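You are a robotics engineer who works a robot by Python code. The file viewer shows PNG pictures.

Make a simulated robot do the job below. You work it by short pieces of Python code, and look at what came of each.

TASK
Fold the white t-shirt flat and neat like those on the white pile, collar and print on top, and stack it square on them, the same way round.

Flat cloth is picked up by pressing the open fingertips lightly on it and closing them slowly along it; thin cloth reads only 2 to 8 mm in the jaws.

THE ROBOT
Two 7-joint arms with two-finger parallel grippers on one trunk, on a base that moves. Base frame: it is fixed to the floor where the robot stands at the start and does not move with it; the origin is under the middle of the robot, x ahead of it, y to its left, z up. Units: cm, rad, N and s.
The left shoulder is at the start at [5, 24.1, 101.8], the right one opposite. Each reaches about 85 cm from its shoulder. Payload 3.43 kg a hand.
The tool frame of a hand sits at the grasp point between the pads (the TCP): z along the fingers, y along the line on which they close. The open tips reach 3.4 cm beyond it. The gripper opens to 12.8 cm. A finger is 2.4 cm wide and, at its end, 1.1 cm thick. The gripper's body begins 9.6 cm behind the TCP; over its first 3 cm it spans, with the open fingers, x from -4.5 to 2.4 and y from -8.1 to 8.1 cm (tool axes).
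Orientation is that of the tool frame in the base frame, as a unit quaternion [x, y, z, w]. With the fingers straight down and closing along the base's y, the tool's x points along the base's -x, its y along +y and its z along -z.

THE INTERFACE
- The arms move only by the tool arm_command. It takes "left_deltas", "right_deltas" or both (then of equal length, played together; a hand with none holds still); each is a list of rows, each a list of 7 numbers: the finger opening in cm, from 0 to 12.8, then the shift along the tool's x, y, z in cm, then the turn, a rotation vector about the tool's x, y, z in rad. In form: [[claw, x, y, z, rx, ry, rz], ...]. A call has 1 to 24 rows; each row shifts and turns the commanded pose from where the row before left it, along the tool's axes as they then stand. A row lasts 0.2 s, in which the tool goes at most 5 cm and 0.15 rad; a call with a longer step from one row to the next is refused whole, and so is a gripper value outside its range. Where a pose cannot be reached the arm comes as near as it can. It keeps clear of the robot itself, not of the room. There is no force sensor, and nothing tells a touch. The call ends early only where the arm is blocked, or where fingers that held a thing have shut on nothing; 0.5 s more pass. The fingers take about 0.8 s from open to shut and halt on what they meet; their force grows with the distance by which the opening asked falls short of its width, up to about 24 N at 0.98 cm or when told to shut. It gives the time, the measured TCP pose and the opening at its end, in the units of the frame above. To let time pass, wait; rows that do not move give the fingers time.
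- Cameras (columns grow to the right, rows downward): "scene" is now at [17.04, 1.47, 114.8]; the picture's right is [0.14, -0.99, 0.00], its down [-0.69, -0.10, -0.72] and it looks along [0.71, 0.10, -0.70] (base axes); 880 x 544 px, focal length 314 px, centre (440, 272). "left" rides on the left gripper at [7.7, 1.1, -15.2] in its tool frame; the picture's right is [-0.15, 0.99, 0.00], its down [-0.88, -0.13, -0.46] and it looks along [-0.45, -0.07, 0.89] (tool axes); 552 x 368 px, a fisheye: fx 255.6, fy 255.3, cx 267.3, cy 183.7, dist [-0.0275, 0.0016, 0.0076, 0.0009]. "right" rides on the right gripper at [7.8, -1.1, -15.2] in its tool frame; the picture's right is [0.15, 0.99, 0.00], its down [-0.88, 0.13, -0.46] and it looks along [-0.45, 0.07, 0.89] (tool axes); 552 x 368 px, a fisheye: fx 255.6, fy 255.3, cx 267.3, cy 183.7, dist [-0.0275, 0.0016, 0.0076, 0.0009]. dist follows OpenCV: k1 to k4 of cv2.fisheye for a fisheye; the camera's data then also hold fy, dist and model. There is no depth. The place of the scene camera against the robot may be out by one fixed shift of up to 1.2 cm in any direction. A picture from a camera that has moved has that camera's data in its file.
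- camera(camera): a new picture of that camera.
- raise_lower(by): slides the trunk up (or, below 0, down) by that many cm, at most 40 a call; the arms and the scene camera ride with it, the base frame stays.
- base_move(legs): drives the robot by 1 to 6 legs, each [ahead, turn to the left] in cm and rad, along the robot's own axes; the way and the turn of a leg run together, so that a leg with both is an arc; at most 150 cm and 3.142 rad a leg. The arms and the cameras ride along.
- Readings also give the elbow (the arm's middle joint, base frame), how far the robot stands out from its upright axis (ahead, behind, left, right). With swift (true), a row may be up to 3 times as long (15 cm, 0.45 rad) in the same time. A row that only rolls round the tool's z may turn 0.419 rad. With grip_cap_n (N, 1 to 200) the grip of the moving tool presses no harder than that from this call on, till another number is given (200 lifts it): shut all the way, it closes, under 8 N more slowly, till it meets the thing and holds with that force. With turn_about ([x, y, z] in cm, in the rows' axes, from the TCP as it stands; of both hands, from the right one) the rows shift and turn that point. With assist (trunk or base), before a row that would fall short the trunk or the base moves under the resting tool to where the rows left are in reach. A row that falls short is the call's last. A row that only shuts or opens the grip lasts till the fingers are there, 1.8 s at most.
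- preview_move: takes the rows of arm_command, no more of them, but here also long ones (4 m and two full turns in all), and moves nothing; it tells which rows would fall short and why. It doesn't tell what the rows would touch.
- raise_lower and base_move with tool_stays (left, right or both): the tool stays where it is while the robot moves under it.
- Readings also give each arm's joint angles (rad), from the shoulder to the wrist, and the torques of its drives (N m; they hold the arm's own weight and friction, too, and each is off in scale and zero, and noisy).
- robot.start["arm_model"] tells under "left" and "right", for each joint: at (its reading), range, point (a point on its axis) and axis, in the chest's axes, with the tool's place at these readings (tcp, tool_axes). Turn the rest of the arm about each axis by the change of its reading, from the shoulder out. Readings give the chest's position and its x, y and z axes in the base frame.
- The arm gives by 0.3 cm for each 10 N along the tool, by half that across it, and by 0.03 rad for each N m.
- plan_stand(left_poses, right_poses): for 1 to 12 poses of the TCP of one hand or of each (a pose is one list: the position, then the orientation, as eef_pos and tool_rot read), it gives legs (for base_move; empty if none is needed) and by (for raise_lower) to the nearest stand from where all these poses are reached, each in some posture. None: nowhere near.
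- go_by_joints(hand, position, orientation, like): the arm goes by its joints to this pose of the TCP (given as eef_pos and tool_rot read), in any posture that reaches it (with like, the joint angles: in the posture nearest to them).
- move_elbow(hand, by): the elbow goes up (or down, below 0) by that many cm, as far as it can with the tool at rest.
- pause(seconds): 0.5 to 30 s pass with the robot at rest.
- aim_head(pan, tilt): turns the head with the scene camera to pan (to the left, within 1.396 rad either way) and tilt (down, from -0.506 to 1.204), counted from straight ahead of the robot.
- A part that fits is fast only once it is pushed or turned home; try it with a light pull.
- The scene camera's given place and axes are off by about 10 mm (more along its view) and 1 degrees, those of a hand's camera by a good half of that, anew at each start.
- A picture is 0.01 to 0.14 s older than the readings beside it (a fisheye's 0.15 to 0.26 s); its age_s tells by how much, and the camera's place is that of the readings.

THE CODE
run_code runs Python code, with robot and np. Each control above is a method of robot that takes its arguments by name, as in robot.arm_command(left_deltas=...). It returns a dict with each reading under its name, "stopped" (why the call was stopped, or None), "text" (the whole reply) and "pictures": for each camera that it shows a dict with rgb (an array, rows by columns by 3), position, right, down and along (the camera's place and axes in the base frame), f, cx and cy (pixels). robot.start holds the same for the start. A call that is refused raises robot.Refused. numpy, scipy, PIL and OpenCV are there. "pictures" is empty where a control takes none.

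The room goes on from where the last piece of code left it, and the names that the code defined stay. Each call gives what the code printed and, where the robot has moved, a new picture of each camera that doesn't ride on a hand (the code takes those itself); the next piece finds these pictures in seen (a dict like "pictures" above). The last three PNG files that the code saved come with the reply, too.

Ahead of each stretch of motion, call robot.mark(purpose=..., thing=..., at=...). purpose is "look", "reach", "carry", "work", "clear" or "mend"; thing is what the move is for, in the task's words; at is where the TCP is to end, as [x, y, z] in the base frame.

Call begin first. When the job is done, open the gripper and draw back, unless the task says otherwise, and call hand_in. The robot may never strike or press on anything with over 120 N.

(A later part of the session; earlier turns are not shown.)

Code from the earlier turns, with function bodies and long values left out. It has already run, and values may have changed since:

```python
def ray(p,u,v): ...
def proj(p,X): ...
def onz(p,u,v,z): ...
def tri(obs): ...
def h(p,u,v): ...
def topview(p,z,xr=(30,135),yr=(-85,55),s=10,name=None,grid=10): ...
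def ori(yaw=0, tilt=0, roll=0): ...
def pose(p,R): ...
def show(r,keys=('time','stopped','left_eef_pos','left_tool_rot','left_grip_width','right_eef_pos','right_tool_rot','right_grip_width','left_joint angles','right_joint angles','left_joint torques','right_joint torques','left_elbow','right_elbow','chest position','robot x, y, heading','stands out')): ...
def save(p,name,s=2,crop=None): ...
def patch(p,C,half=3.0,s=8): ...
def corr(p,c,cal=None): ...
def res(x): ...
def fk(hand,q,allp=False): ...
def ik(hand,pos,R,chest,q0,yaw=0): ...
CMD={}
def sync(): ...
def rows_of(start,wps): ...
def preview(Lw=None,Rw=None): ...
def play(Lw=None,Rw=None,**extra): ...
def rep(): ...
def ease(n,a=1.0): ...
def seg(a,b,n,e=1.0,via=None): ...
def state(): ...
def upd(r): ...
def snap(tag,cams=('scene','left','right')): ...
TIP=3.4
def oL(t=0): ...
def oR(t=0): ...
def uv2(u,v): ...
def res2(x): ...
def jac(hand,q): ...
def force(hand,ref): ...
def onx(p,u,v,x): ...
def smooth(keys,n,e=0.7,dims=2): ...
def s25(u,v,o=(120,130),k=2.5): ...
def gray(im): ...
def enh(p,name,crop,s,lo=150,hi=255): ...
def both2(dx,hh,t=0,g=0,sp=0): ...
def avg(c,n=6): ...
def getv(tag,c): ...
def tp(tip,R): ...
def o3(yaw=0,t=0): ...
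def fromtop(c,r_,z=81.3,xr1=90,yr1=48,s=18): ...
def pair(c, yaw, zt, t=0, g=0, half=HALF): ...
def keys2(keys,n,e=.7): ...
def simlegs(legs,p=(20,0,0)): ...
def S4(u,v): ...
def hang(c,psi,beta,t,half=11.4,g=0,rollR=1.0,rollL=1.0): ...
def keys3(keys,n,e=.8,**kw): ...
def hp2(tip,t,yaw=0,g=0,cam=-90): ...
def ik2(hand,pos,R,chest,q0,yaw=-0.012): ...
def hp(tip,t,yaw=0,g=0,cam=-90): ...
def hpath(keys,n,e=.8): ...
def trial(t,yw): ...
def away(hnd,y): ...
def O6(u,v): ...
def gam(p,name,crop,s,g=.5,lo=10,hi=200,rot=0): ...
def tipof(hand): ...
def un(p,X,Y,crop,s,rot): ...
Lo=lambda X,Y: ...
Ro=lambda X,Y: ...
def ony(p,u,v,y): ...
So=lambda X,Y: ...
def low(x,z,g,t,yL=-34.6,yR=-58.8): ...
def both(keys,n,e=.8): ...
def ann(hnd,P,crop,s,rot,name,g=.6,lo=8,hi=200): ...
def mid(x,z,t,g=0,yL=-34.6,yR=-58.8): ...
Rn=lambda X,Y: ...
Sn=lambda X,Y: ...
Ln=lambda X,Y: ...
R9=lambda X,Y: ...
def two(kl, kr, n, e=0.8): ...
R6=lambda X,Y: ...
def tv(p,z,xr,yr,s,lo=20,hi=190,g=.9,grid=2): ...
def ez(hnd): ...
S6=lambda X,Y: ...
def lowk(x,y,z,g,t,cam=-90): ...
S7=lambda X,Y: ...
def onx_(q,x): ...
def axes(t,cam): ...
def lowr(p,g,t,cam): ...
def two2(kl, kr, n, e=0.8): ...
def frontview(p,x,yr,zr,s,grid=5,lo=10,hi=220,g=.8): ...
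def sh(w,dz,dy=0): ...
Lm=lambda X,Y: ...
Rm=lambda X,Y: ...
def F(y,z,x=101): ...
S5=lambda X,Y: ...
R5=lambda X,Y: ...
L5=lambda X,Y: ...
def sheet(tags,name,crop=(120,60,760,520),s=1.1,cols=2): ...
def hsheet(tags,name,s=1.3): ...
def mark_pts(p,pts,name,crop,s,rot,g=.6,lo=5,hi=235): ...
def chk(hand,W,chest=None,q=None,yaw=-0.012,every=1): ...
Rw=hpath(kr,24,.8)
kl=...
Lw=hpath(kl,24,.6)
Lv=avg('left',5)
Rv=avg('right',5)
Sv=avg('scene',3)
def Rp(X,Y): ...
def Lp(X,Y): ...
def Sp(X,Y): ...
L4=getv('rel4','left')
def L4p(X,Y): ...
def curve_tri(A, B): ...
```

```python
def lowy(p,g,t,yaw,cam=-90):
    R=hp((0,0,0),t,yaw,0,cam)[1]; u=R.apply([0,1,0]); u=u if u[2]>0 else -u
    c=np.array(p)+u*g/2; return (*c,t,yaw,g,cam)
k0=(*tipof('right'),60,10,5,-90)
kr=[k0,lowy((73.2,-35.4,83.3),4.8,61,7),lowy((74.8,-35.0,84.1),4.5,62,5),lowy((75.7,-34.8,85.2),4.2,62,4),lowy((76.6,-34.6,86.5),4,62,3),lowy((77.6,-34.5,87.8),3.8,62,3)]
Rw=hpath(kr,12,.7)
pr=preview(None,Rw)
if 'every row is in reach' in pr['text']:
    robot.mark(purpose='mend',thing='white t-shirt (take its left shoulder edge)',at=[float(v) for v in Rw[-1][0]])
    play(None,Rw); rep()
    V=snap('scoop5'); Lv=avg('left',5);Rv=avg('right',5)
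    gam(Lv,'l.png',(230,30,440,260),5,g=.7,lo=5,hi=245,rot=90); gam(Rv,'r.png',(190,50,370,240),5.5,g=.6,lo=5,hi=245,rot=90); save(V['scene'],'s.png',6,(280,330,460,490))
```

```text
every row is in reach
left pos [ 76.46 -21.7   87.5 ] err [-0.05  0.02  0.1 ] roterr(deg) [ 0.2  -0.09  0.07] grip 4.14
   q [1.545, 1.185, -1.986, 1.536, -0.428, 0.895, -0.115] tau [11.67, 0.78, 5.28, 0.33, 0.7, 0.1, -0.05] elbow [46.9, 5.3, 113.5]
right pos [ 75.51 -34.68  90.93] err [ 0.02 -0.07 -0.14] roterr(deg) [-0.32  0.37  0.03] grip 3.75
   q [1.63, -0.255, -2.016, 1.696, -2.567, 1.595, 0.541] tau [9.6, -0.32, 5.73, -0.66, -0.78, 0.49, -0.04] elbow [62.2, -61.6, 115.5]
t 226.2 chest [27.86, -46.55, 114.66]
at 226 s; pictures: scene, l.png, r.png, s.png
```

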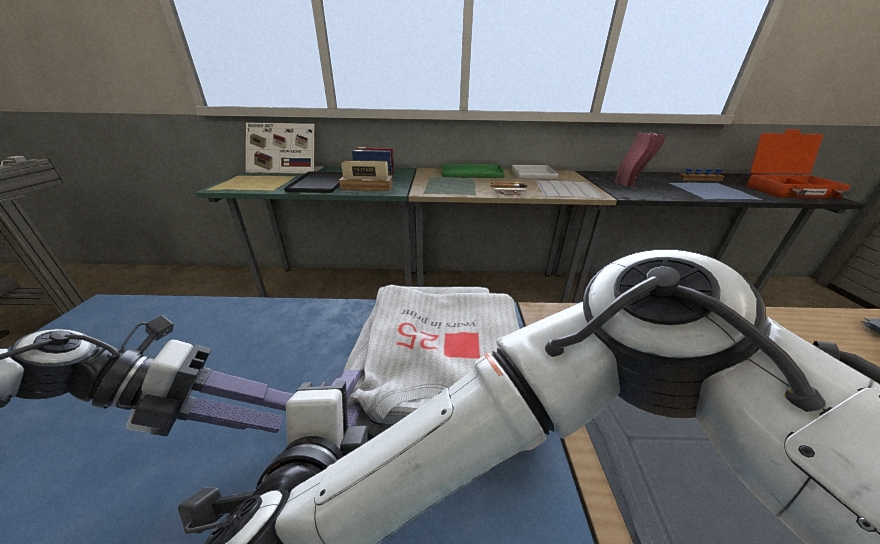

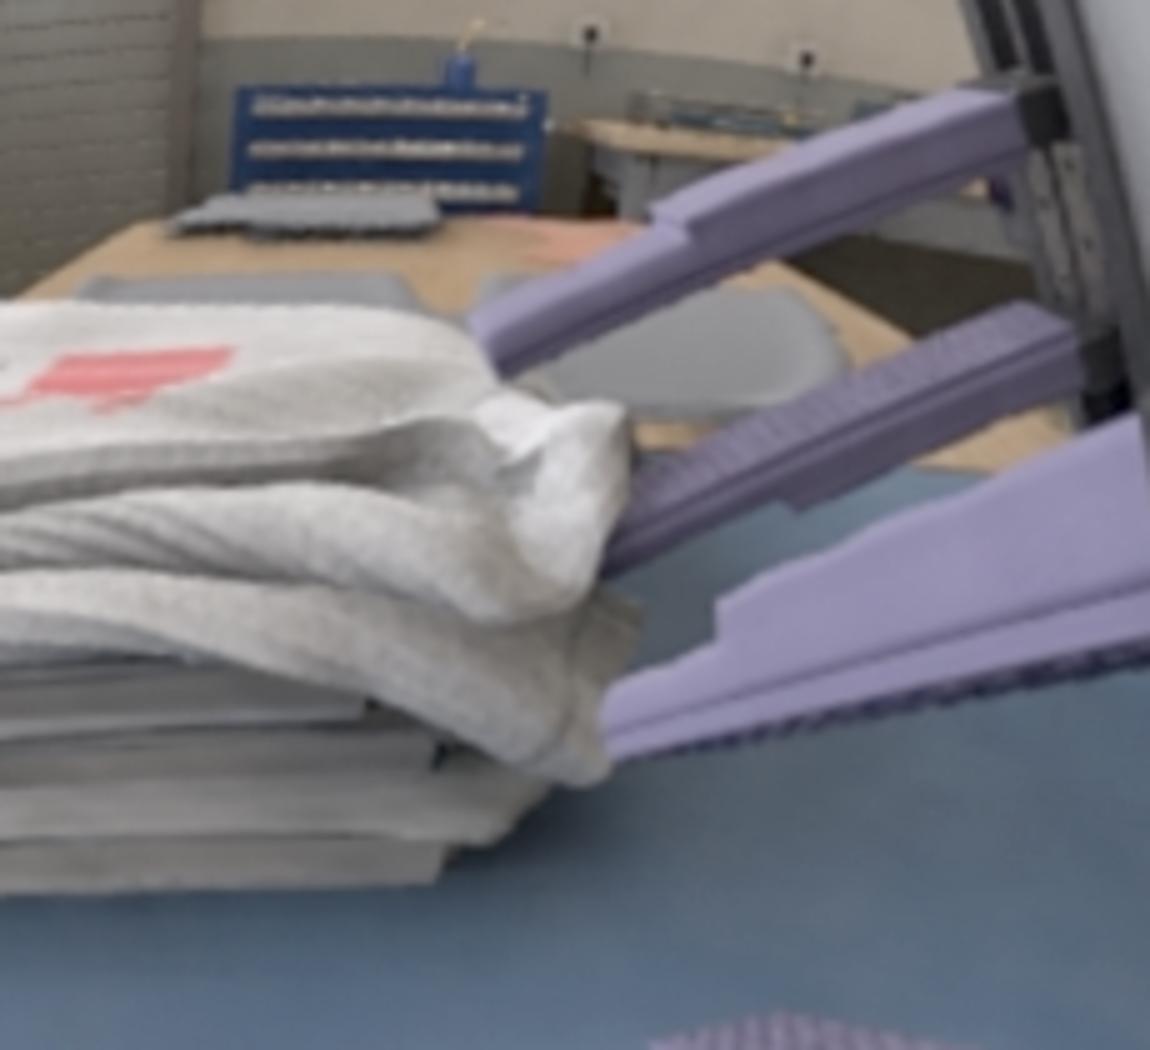

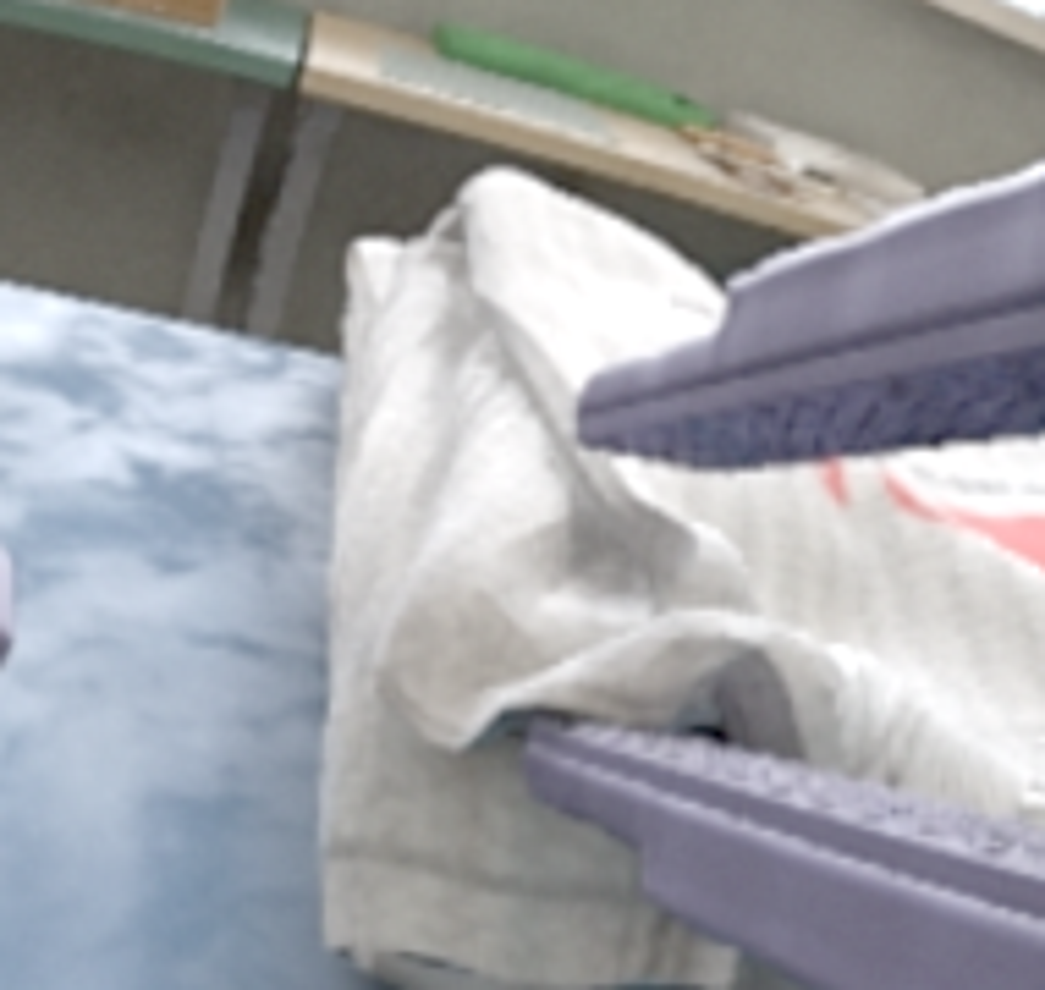

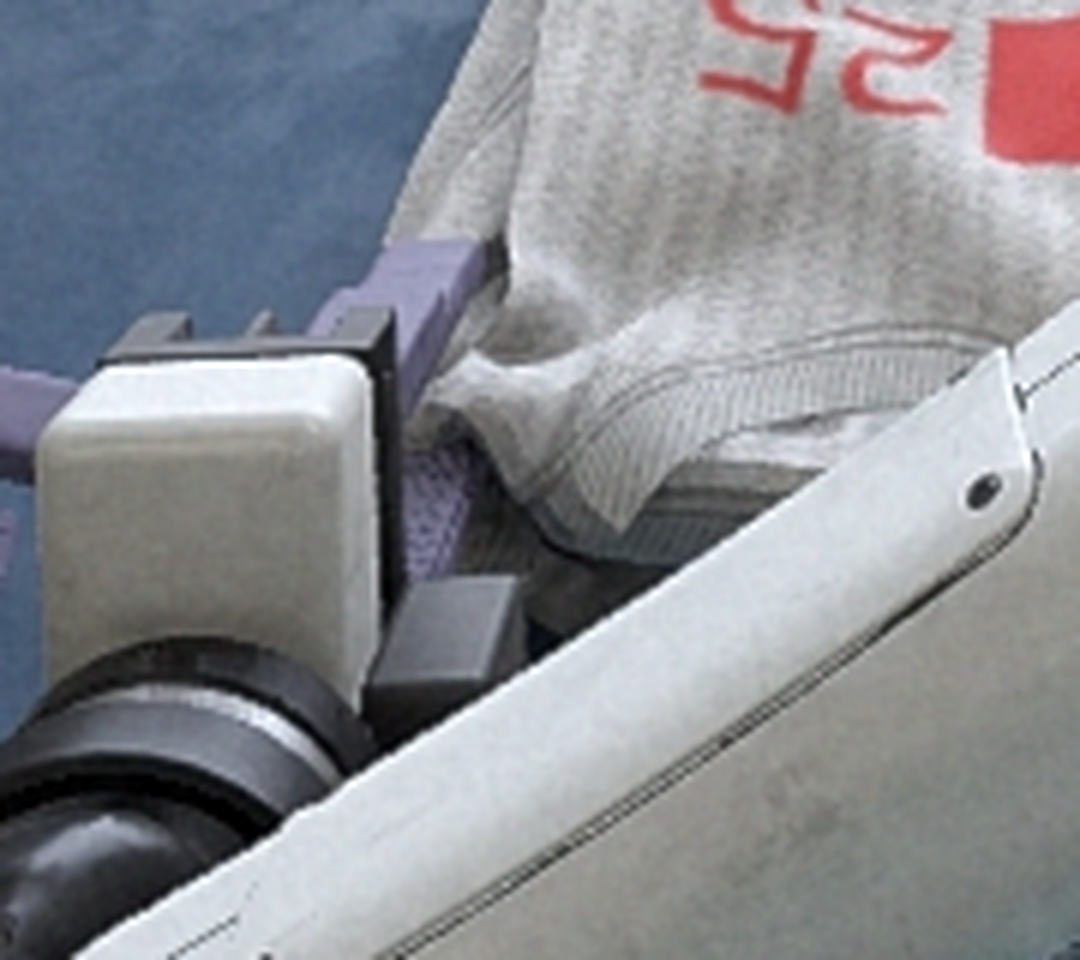

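```python
def Rp(X,Y): return un(Rv,X,Y,(190,50,370,240),5.5,90)
def Lp(X,Y): return un(Lv,X,Y,(230,30,440,260),5,90)
Sv=corr(V['scene'],'scene')
def Sp(X,Y): return (Sv,X/6+280-.5,Y/6+330-.5)
def intool(hand,X):
    p,R,g=CMD[hand]; v=R.inv().apply(np.array(X)-p); v[2]-=TIP; return v.round(1)
res=curve_tri([Rp(*q) for q in[(460,748),(500,712),(580,690),(660,655),(730,635),(780,645)]],[Lp(*q) for q in[(500,625),(560,612),(598,580),(612,530),(630,490),(630,440),(622,405),(570,402)]])
for X,e in res: print(X,e,intool('right',X))
res=curve_tri([Sp(*q) for q in[(415,410),(445,402),(470,430),(500,480),(540,530)]],[Rp(*q) for q in[(460,748),(500,712),(580,690),(660,655),(730,635),(780,645),(820,700),(850,770)]])
for X,e in res: print(X,e,intool('right',X))
print(CMD['right'][1].apply([0,1,0]))
```

```text
[77.9, -32.7, 86.8] 0.03 [ 1.8 -2.6  0.8]
[77.1, -32.8, 88.0] 0.0 [ 1.7 -1.9 -0.5]
[76.6, -33.6, 88.8] 0.0 [ 1.  -1.5 -1.3]
[76.4, -34.4, 89.6] 0.01 [ 0.2 -0.9 -1.9]
[76.4, -35.2, 90.1] 0.0 [-0.6 -0.4 -2.2]
[76.3, -35.9, 90.1] 0.01 [-1.3 -0.5 -2.3]
[78.9, -33.5, 86.9] 0.0 [ 0.9 -2.1  1.6]
[78.1, -34.6, 88.2] 0.0 [-0.1 -1.3  0.2]
[75.9, -36.0, 90.1] 0.01 [-1.4 -0.7 -2.6]
[75.1, -36.7, 89.4] 0.0 [-2.1 -1.7 -3.1]
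[74.9, -37.4, 88.6] 0.58 [-2.8 -2.5 -2.9]
[0.47 0.02 0.88]
at 226 s; pictures: none, as the robot has not moved
```

```python
kr=[lowy((77.6,-34.5,87.8),3.8,62,3),lowy((78.1,-34.6,88.4),2.2,62,3),lowy((78.3,-34.6,88.9),0,62,3)]
Rw=hpath(kr,5,.3); Rw+= [Rw[-1]]
play(None,Rw); rep()
V=snap('clamp5'); Lv=avg('left',3);Rv=avg('right',3)
gam(Lv,'l.png',(230,30,440,260),5,g=.7,lo=5,hi=245,rot=90); gam(Rv,'r.png',(190,50,370,240),5.5,g=.6,lo=5,hi=245,rot=90)
```

```text
left pos [ 76.46 -21.7   87.5 ] err [-0.05  0.02  0.1 ] roterr(deg) [ 0.2  -0.09  0.07] grip 4.14
   q [1.545, 1.185, -1.986, 1.536, -0.428, 0.895, -0.115] tau [11.62, 1.0, 5.42, 0.26, 0.69, 0.17, -0.11] elbow [46.9, 5.3, 113.5]
right pos [ 75.3  -34.74  90.31] err [-0.    0.02 -0.19] roterr(deg) [-0.38  0.3  -0.01] grip 0.37
   q [1.618, -0.26, -2.03, 1.696, -2.576, 1.597, 0.553] tau [9.43, -0.36, 5.95, -0.95, -0.74, 0.62, -0.06] elbow [62.19, -61.5, 115.2]
t 227.5 chest [27.86, -46.55, 114.66]
at 228 s; pictures: scene, l.png, r.png
```

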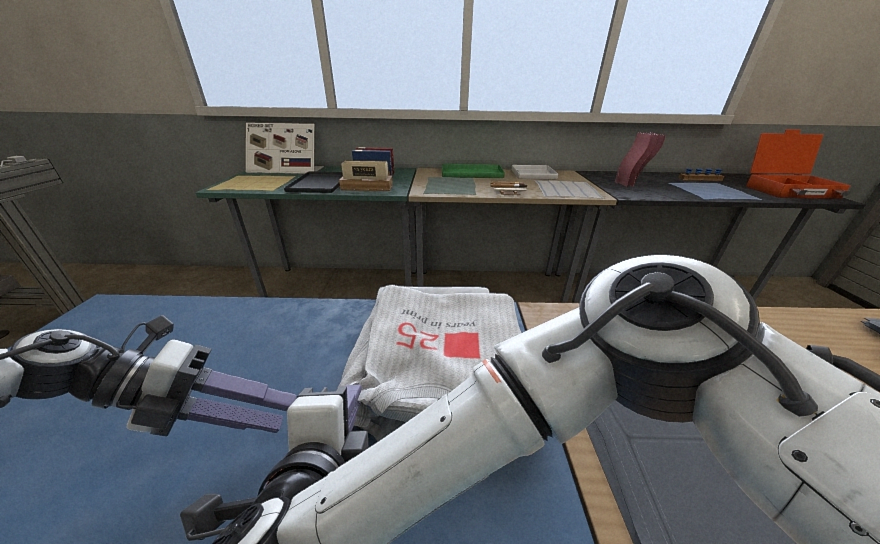

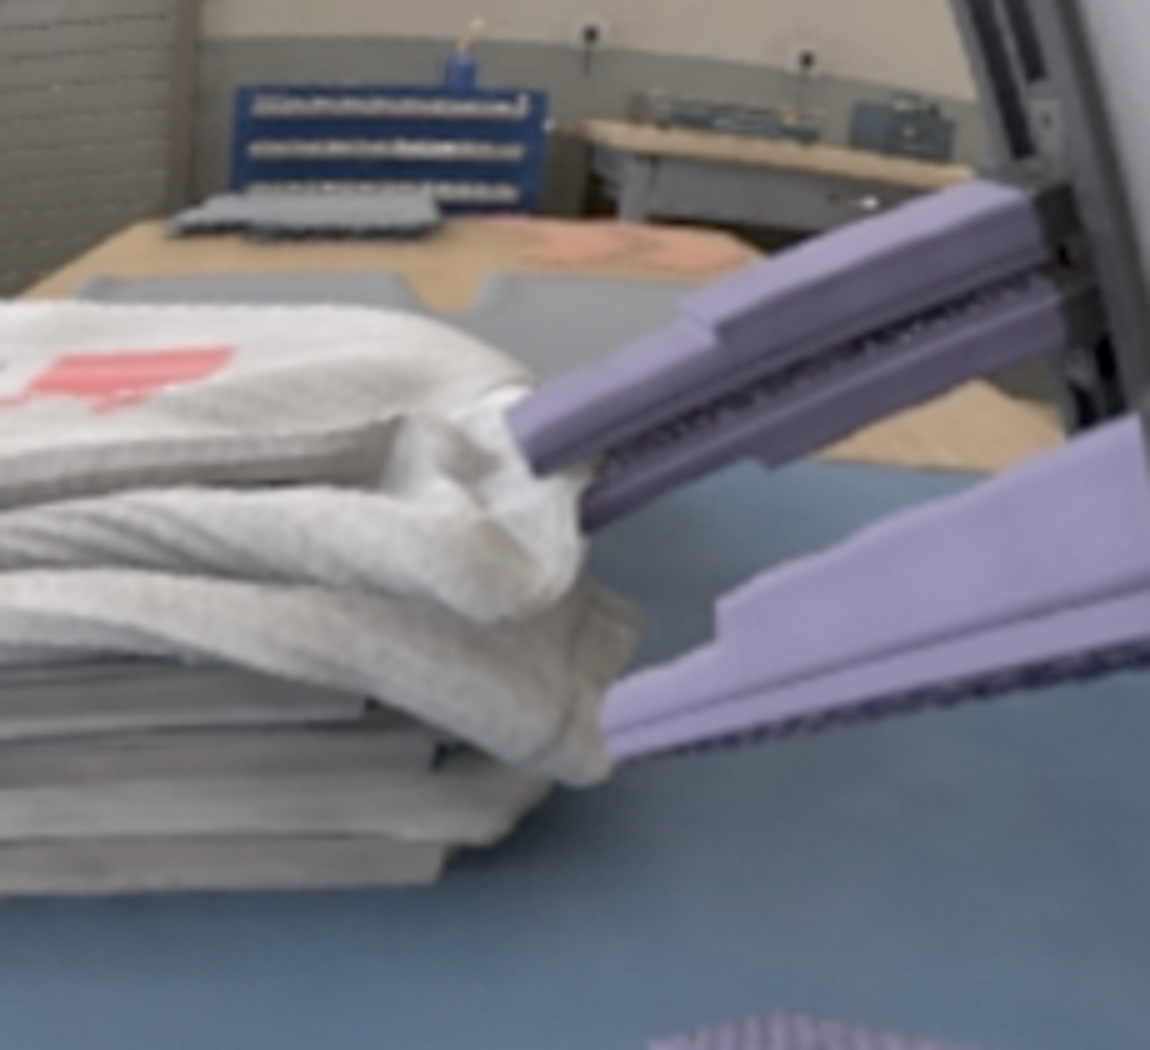

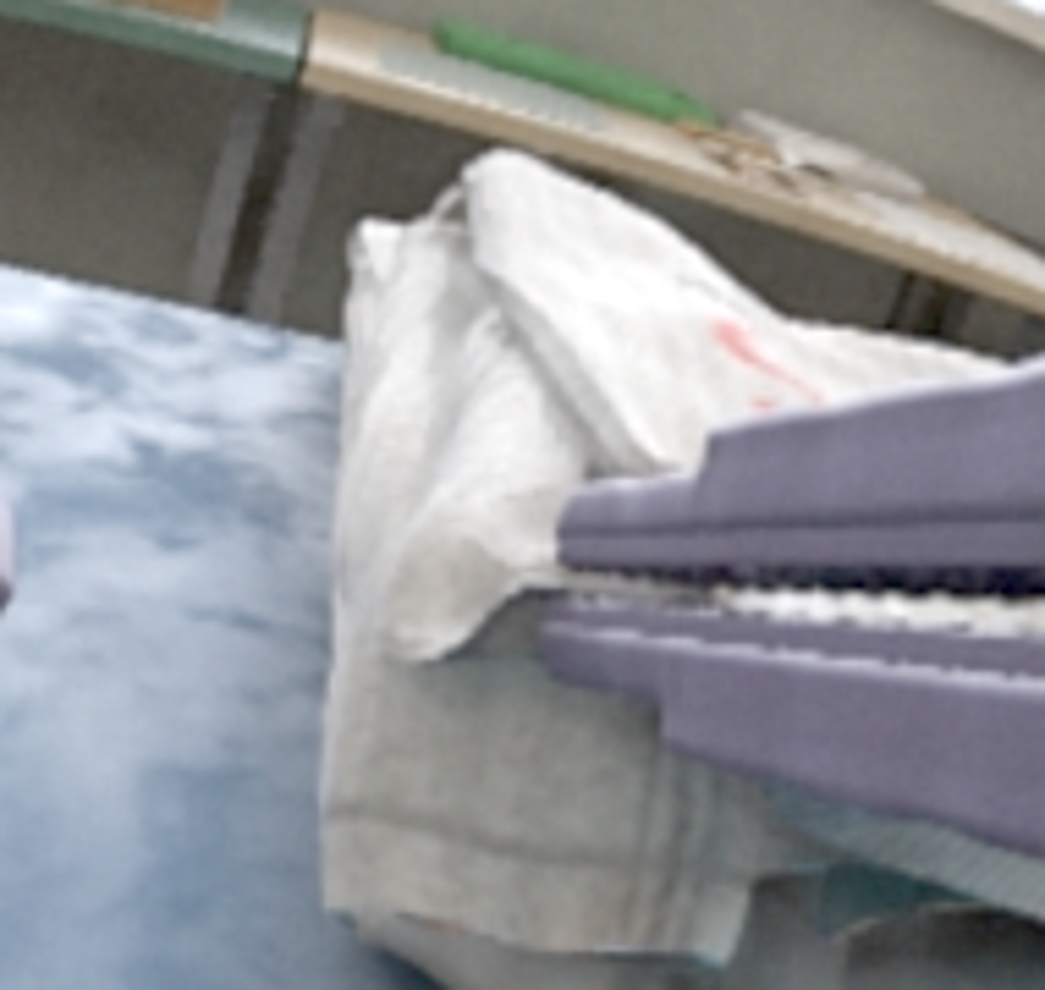

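```python
kr=[(78.3,-34.6,88.9,62,3,0,-90),(79,-35.5,93,60,8,0,-90),(82,-39.5,100,56,20,0,-90),(86,-44,105,52,34,0,-90)]
Rw=hpath(kr,14,.9)
pr=preview(None,Rw)
if 'every row is in reach' in pr['text']:
    robot.mark(purpose='mend',thing='white t-shirt (lift its top half off the hem)',at=[float(v) for v in Rw[-1][0]])
    play(None,Rw); rep()
    V=snap('lift5'); Lv=avg('left',4);Rv=avg('right',4); Sv=avg('scene',3)
    gam(Lv,'l.png',(200,0,552,280),3.4,g=.7,lo=5,hi=245,rot=90); gam(Rv,'r.png',(60,0,400,300),3.4,g=.7,lo=5,hi=245,rot=90); save(Sv,'s.png',4,(250,180,560,480))
```

```text
every row is in reach
left pos [ 76.46 -21.7   87.49] err [-0.05  0.02  0.09] roterr(deg) [ 0.2  -0.09  0.07] grip 4.14
   q [1.546, 1.185, -1.986, 1.536, -0.428, 0.895, -0.113] tau [12.02, 1.03, 5.44, 0.26, 0.64, 0.09, -0.08] elbow [46.9, 5.3, 113.5]
right pos [ 83.89 -45.44 107.06] err [ 0.11  0.06 -0.03] roterr(deg) [-0.    0.27 -0.02] grip 0.37
   q [2.012, 0.48, -1.861, 1.864, -1.995, 0.784, -0.49] tau [11.14, 0.04, 6.91, -2.45, -0.47, -0.42, -0.13] elbow [58.2, -83.7, 126.2]
t 230.7 chest [27.87, -46.55, 114.6]
at 231 s; pictures: scene, l.png, r.png, s.png
```

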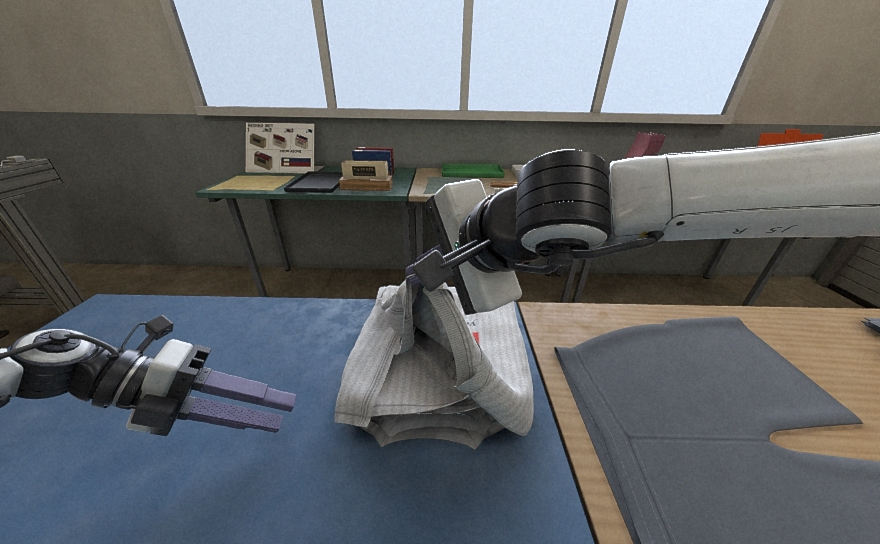

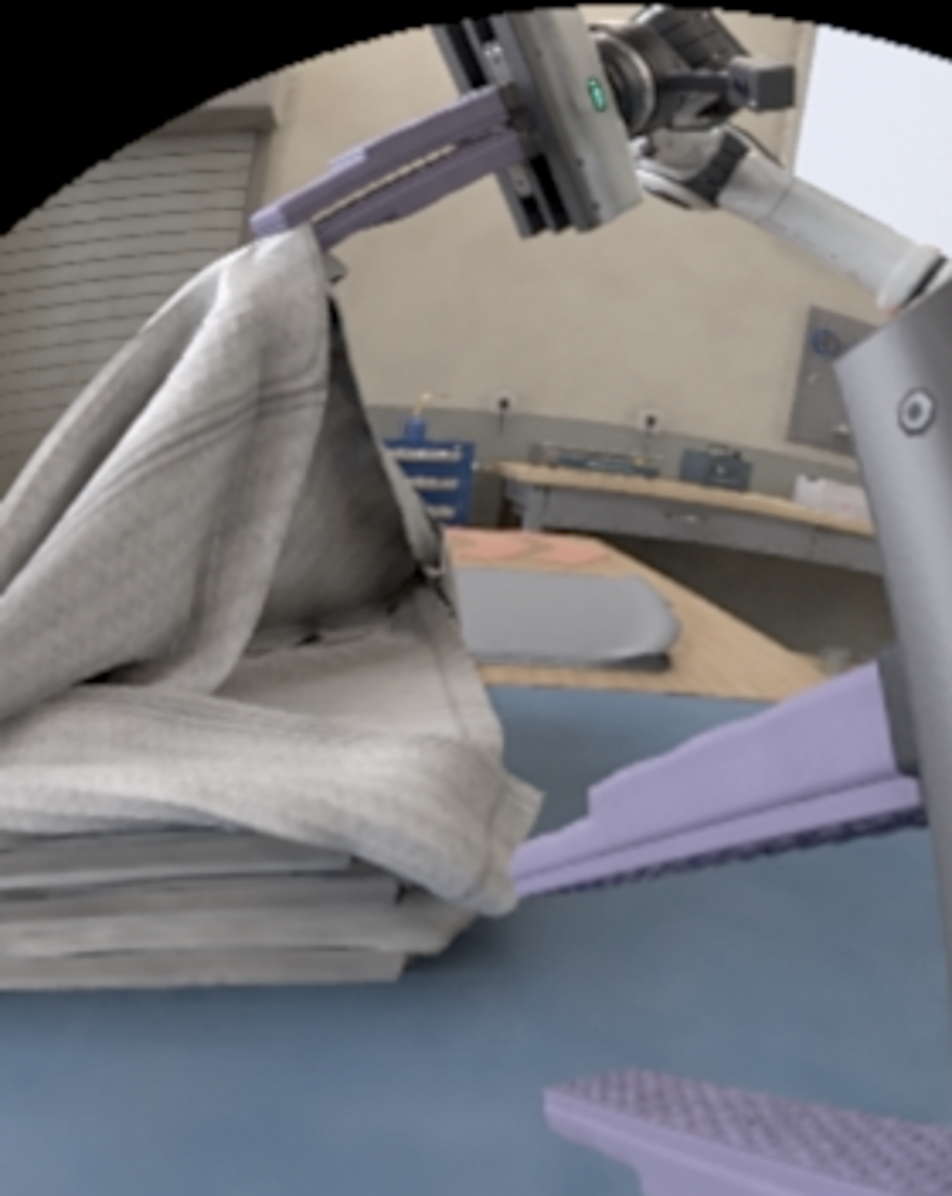

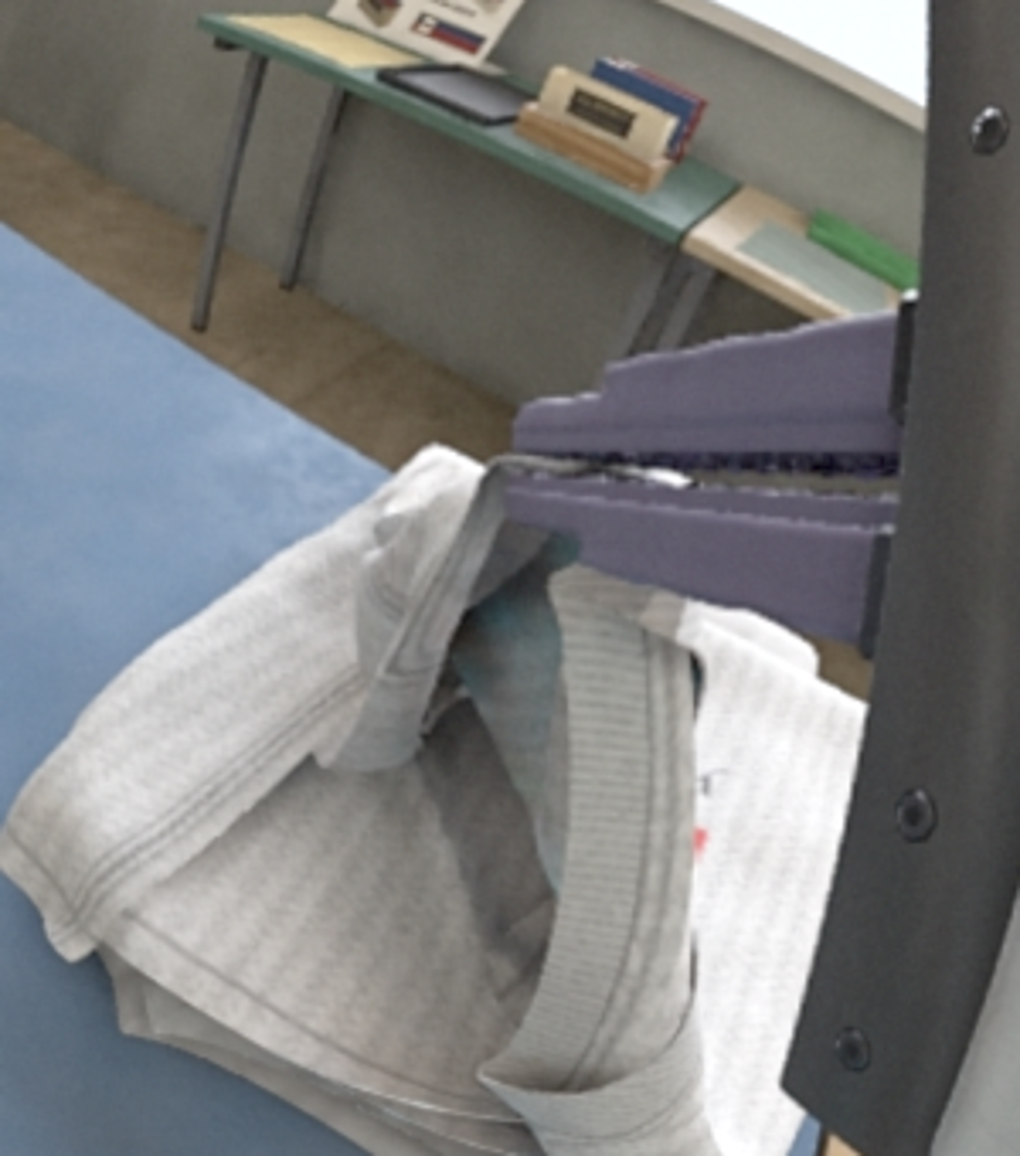

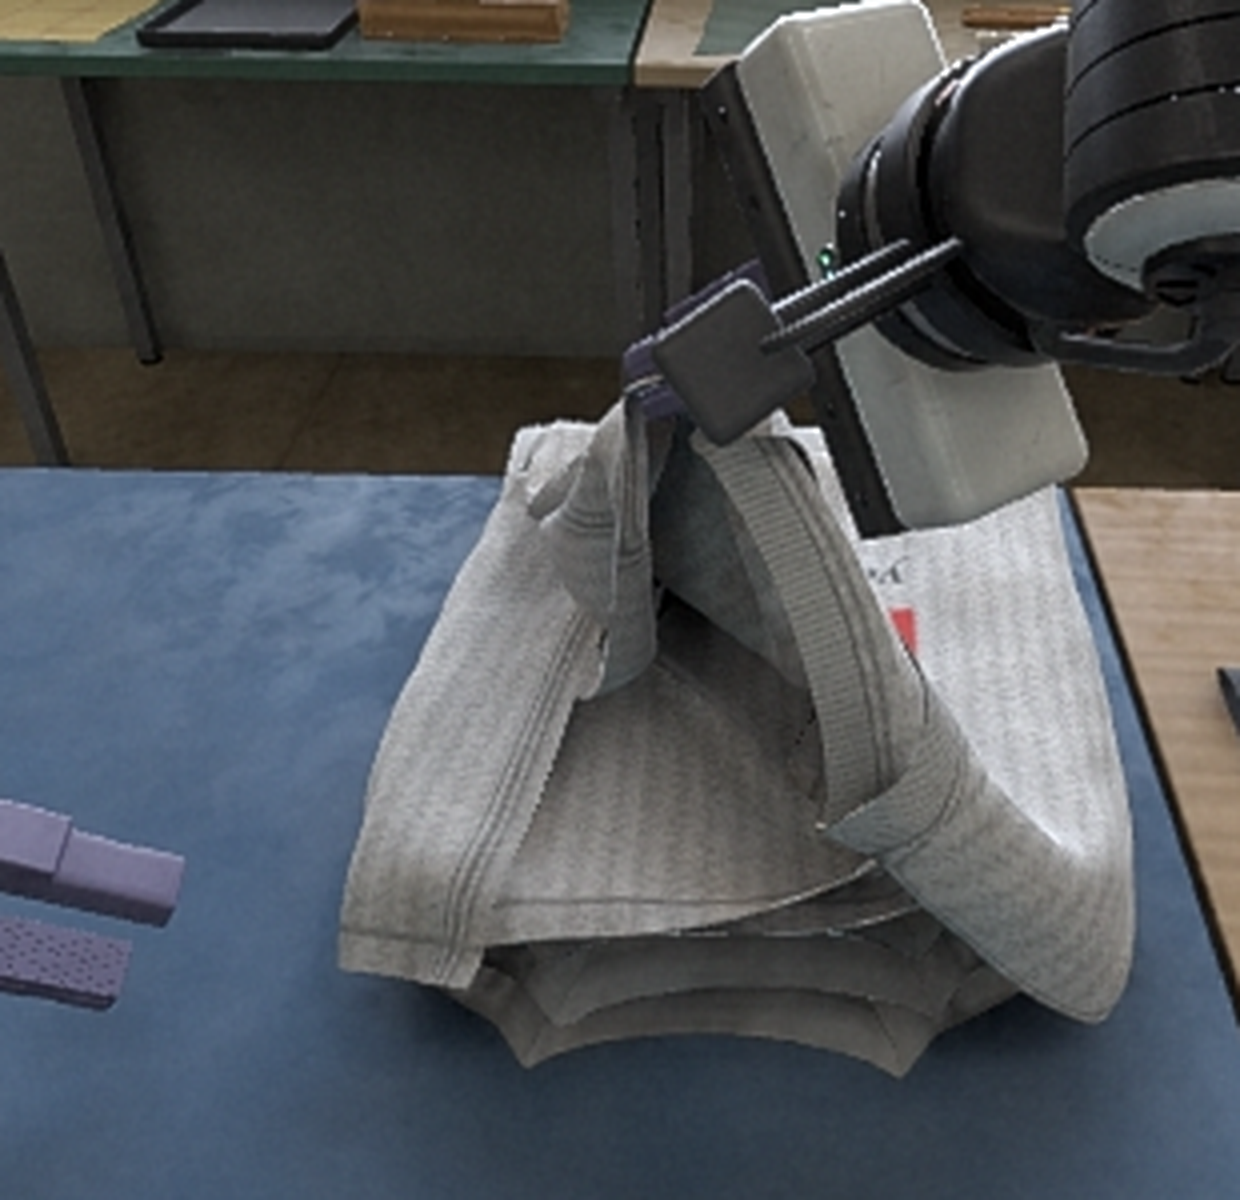

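```python
def Rp(X,Y): return un(Rv,X,Y,(60,0,400,300),3.4,90)
def Lp(X,Y): return un(Lv,X,Y,(200,0,552,280),3.4,90)
def Sp(X,Y): return (Sv,X/4+250-.5,Y/4+180-.5)
R5=getv('clamp5','right')
def R5p(X,Y): return un(R5,X,Y,(190,50,370,240),5.5,90)
print('flap corner',tri([Sp(472,988),Rp(72,962),Lp(543,797)]),tri([Sp(472,988),R5p(728,965),Lp(543,797)]))
print('hinge corner',tri([Sp(340,968),Rp(2,868),Lp(510,912)]))
print('flap edge x body hem',tri([Sp(484,947),Rp(97,947),Lp(503,762)]))
print('body hem',curve_tri([Sp(*q) for q in[(520,945),(600,938),(700,930),(800,900)]],[Rp(*q) for q in[(97,947),(170,990),(250,1040),(340,1090),(420,1110),(520,1120)]]))
print('pile top collar L',tri([Sp(560,1022),Rp(250,1085)]),'bottom',tri([Sp(530,1068),Rp(120,1030)]))
gam(Sv,'s.png',(325,380,415,455),13,g=.7,lo=5,hi=220); gam(Lv,'l.png',(250,90,370,190),10,g=.7,lo=5,hi=245,rot=90)
```

```text
flap corner (array([ 75.15, -36.87,  85.06]), [0.09, 0.1, 0.18]) (array([ 75.09, -36.82,  84.94]), [0.21, 0.19, 0.12])
hinge corner (array([ 76.91, -31.6 ,  83.43]), [0.37, 0.37, 0.06])
flap edge x body hem (array([ 76.25, -37.42,  86.04]), [0.12, 0.16, 0.17])
body hem [([76.2, -38.7, 86.3], 0.02), ([76.4, -41.7, 86.4], 0.01), ([76.3, -45.5, 87.0], 0.0), ([76.7, -49.2, 88.3], 0.02)]
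pile top collar L (array([ 75.11, -42.11,  83.66]), [1.95, 1.95]) bottom (array([ 75.04, -38.63,  80.12]), [0.1, 0.1])
at 231 s; pictures: s.png, l.png
```

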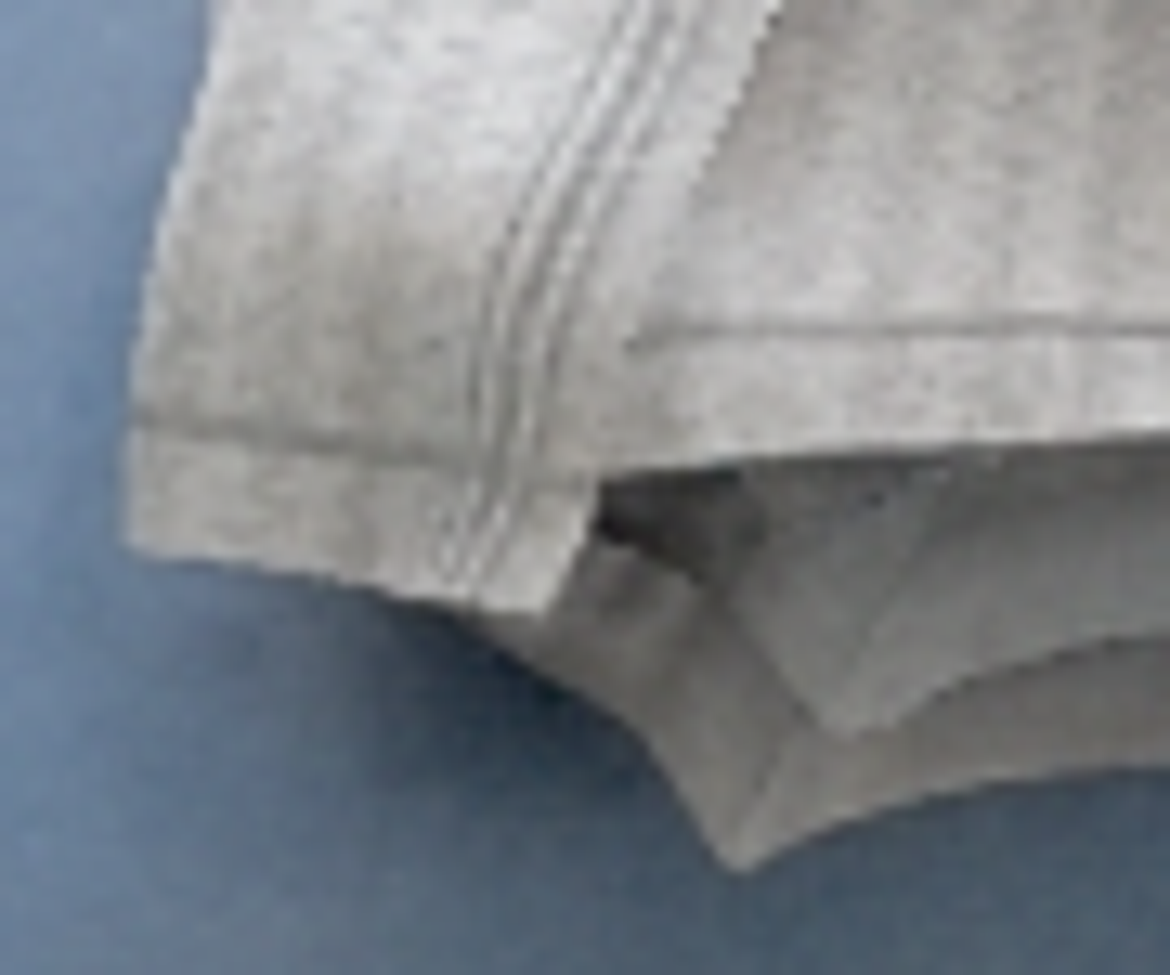

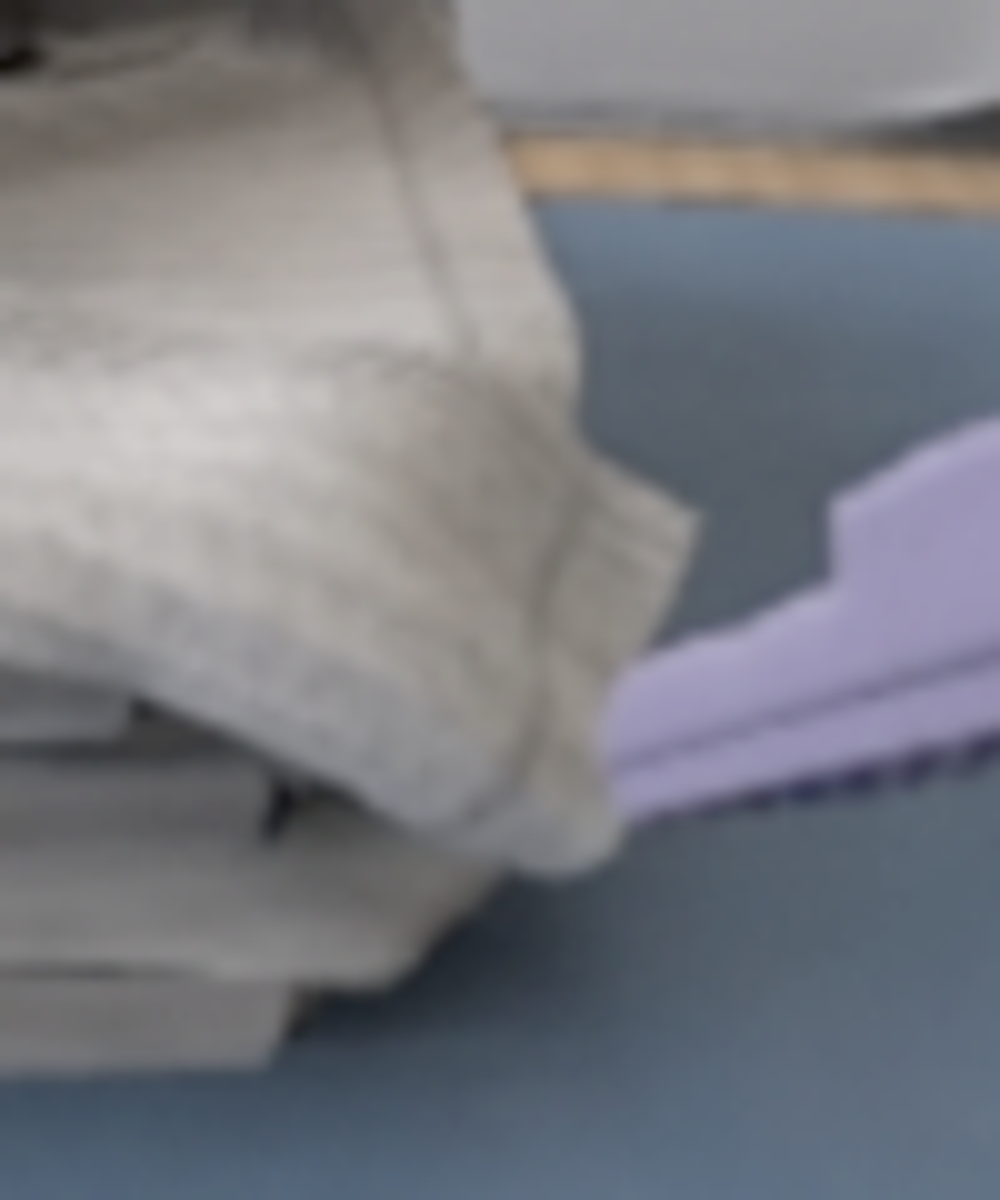

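```python
gam(Rv,'r.png',(300,190,420,310),9,g=.6,lo=5,hi=230,rot=90)
Sv=avg('scene',10)
gam(Sv,'s.png',(355,390,485,455),11,g=.6,lo=5,hi=200)
P4=getv('lay4','left'); gam(P4,'l.png',(270,60,420,200),7.5,g=.55,lo=5,hi=235,rot=-90)
```

```text
at 231 s; pictures: r.png, s.png, l.png
```

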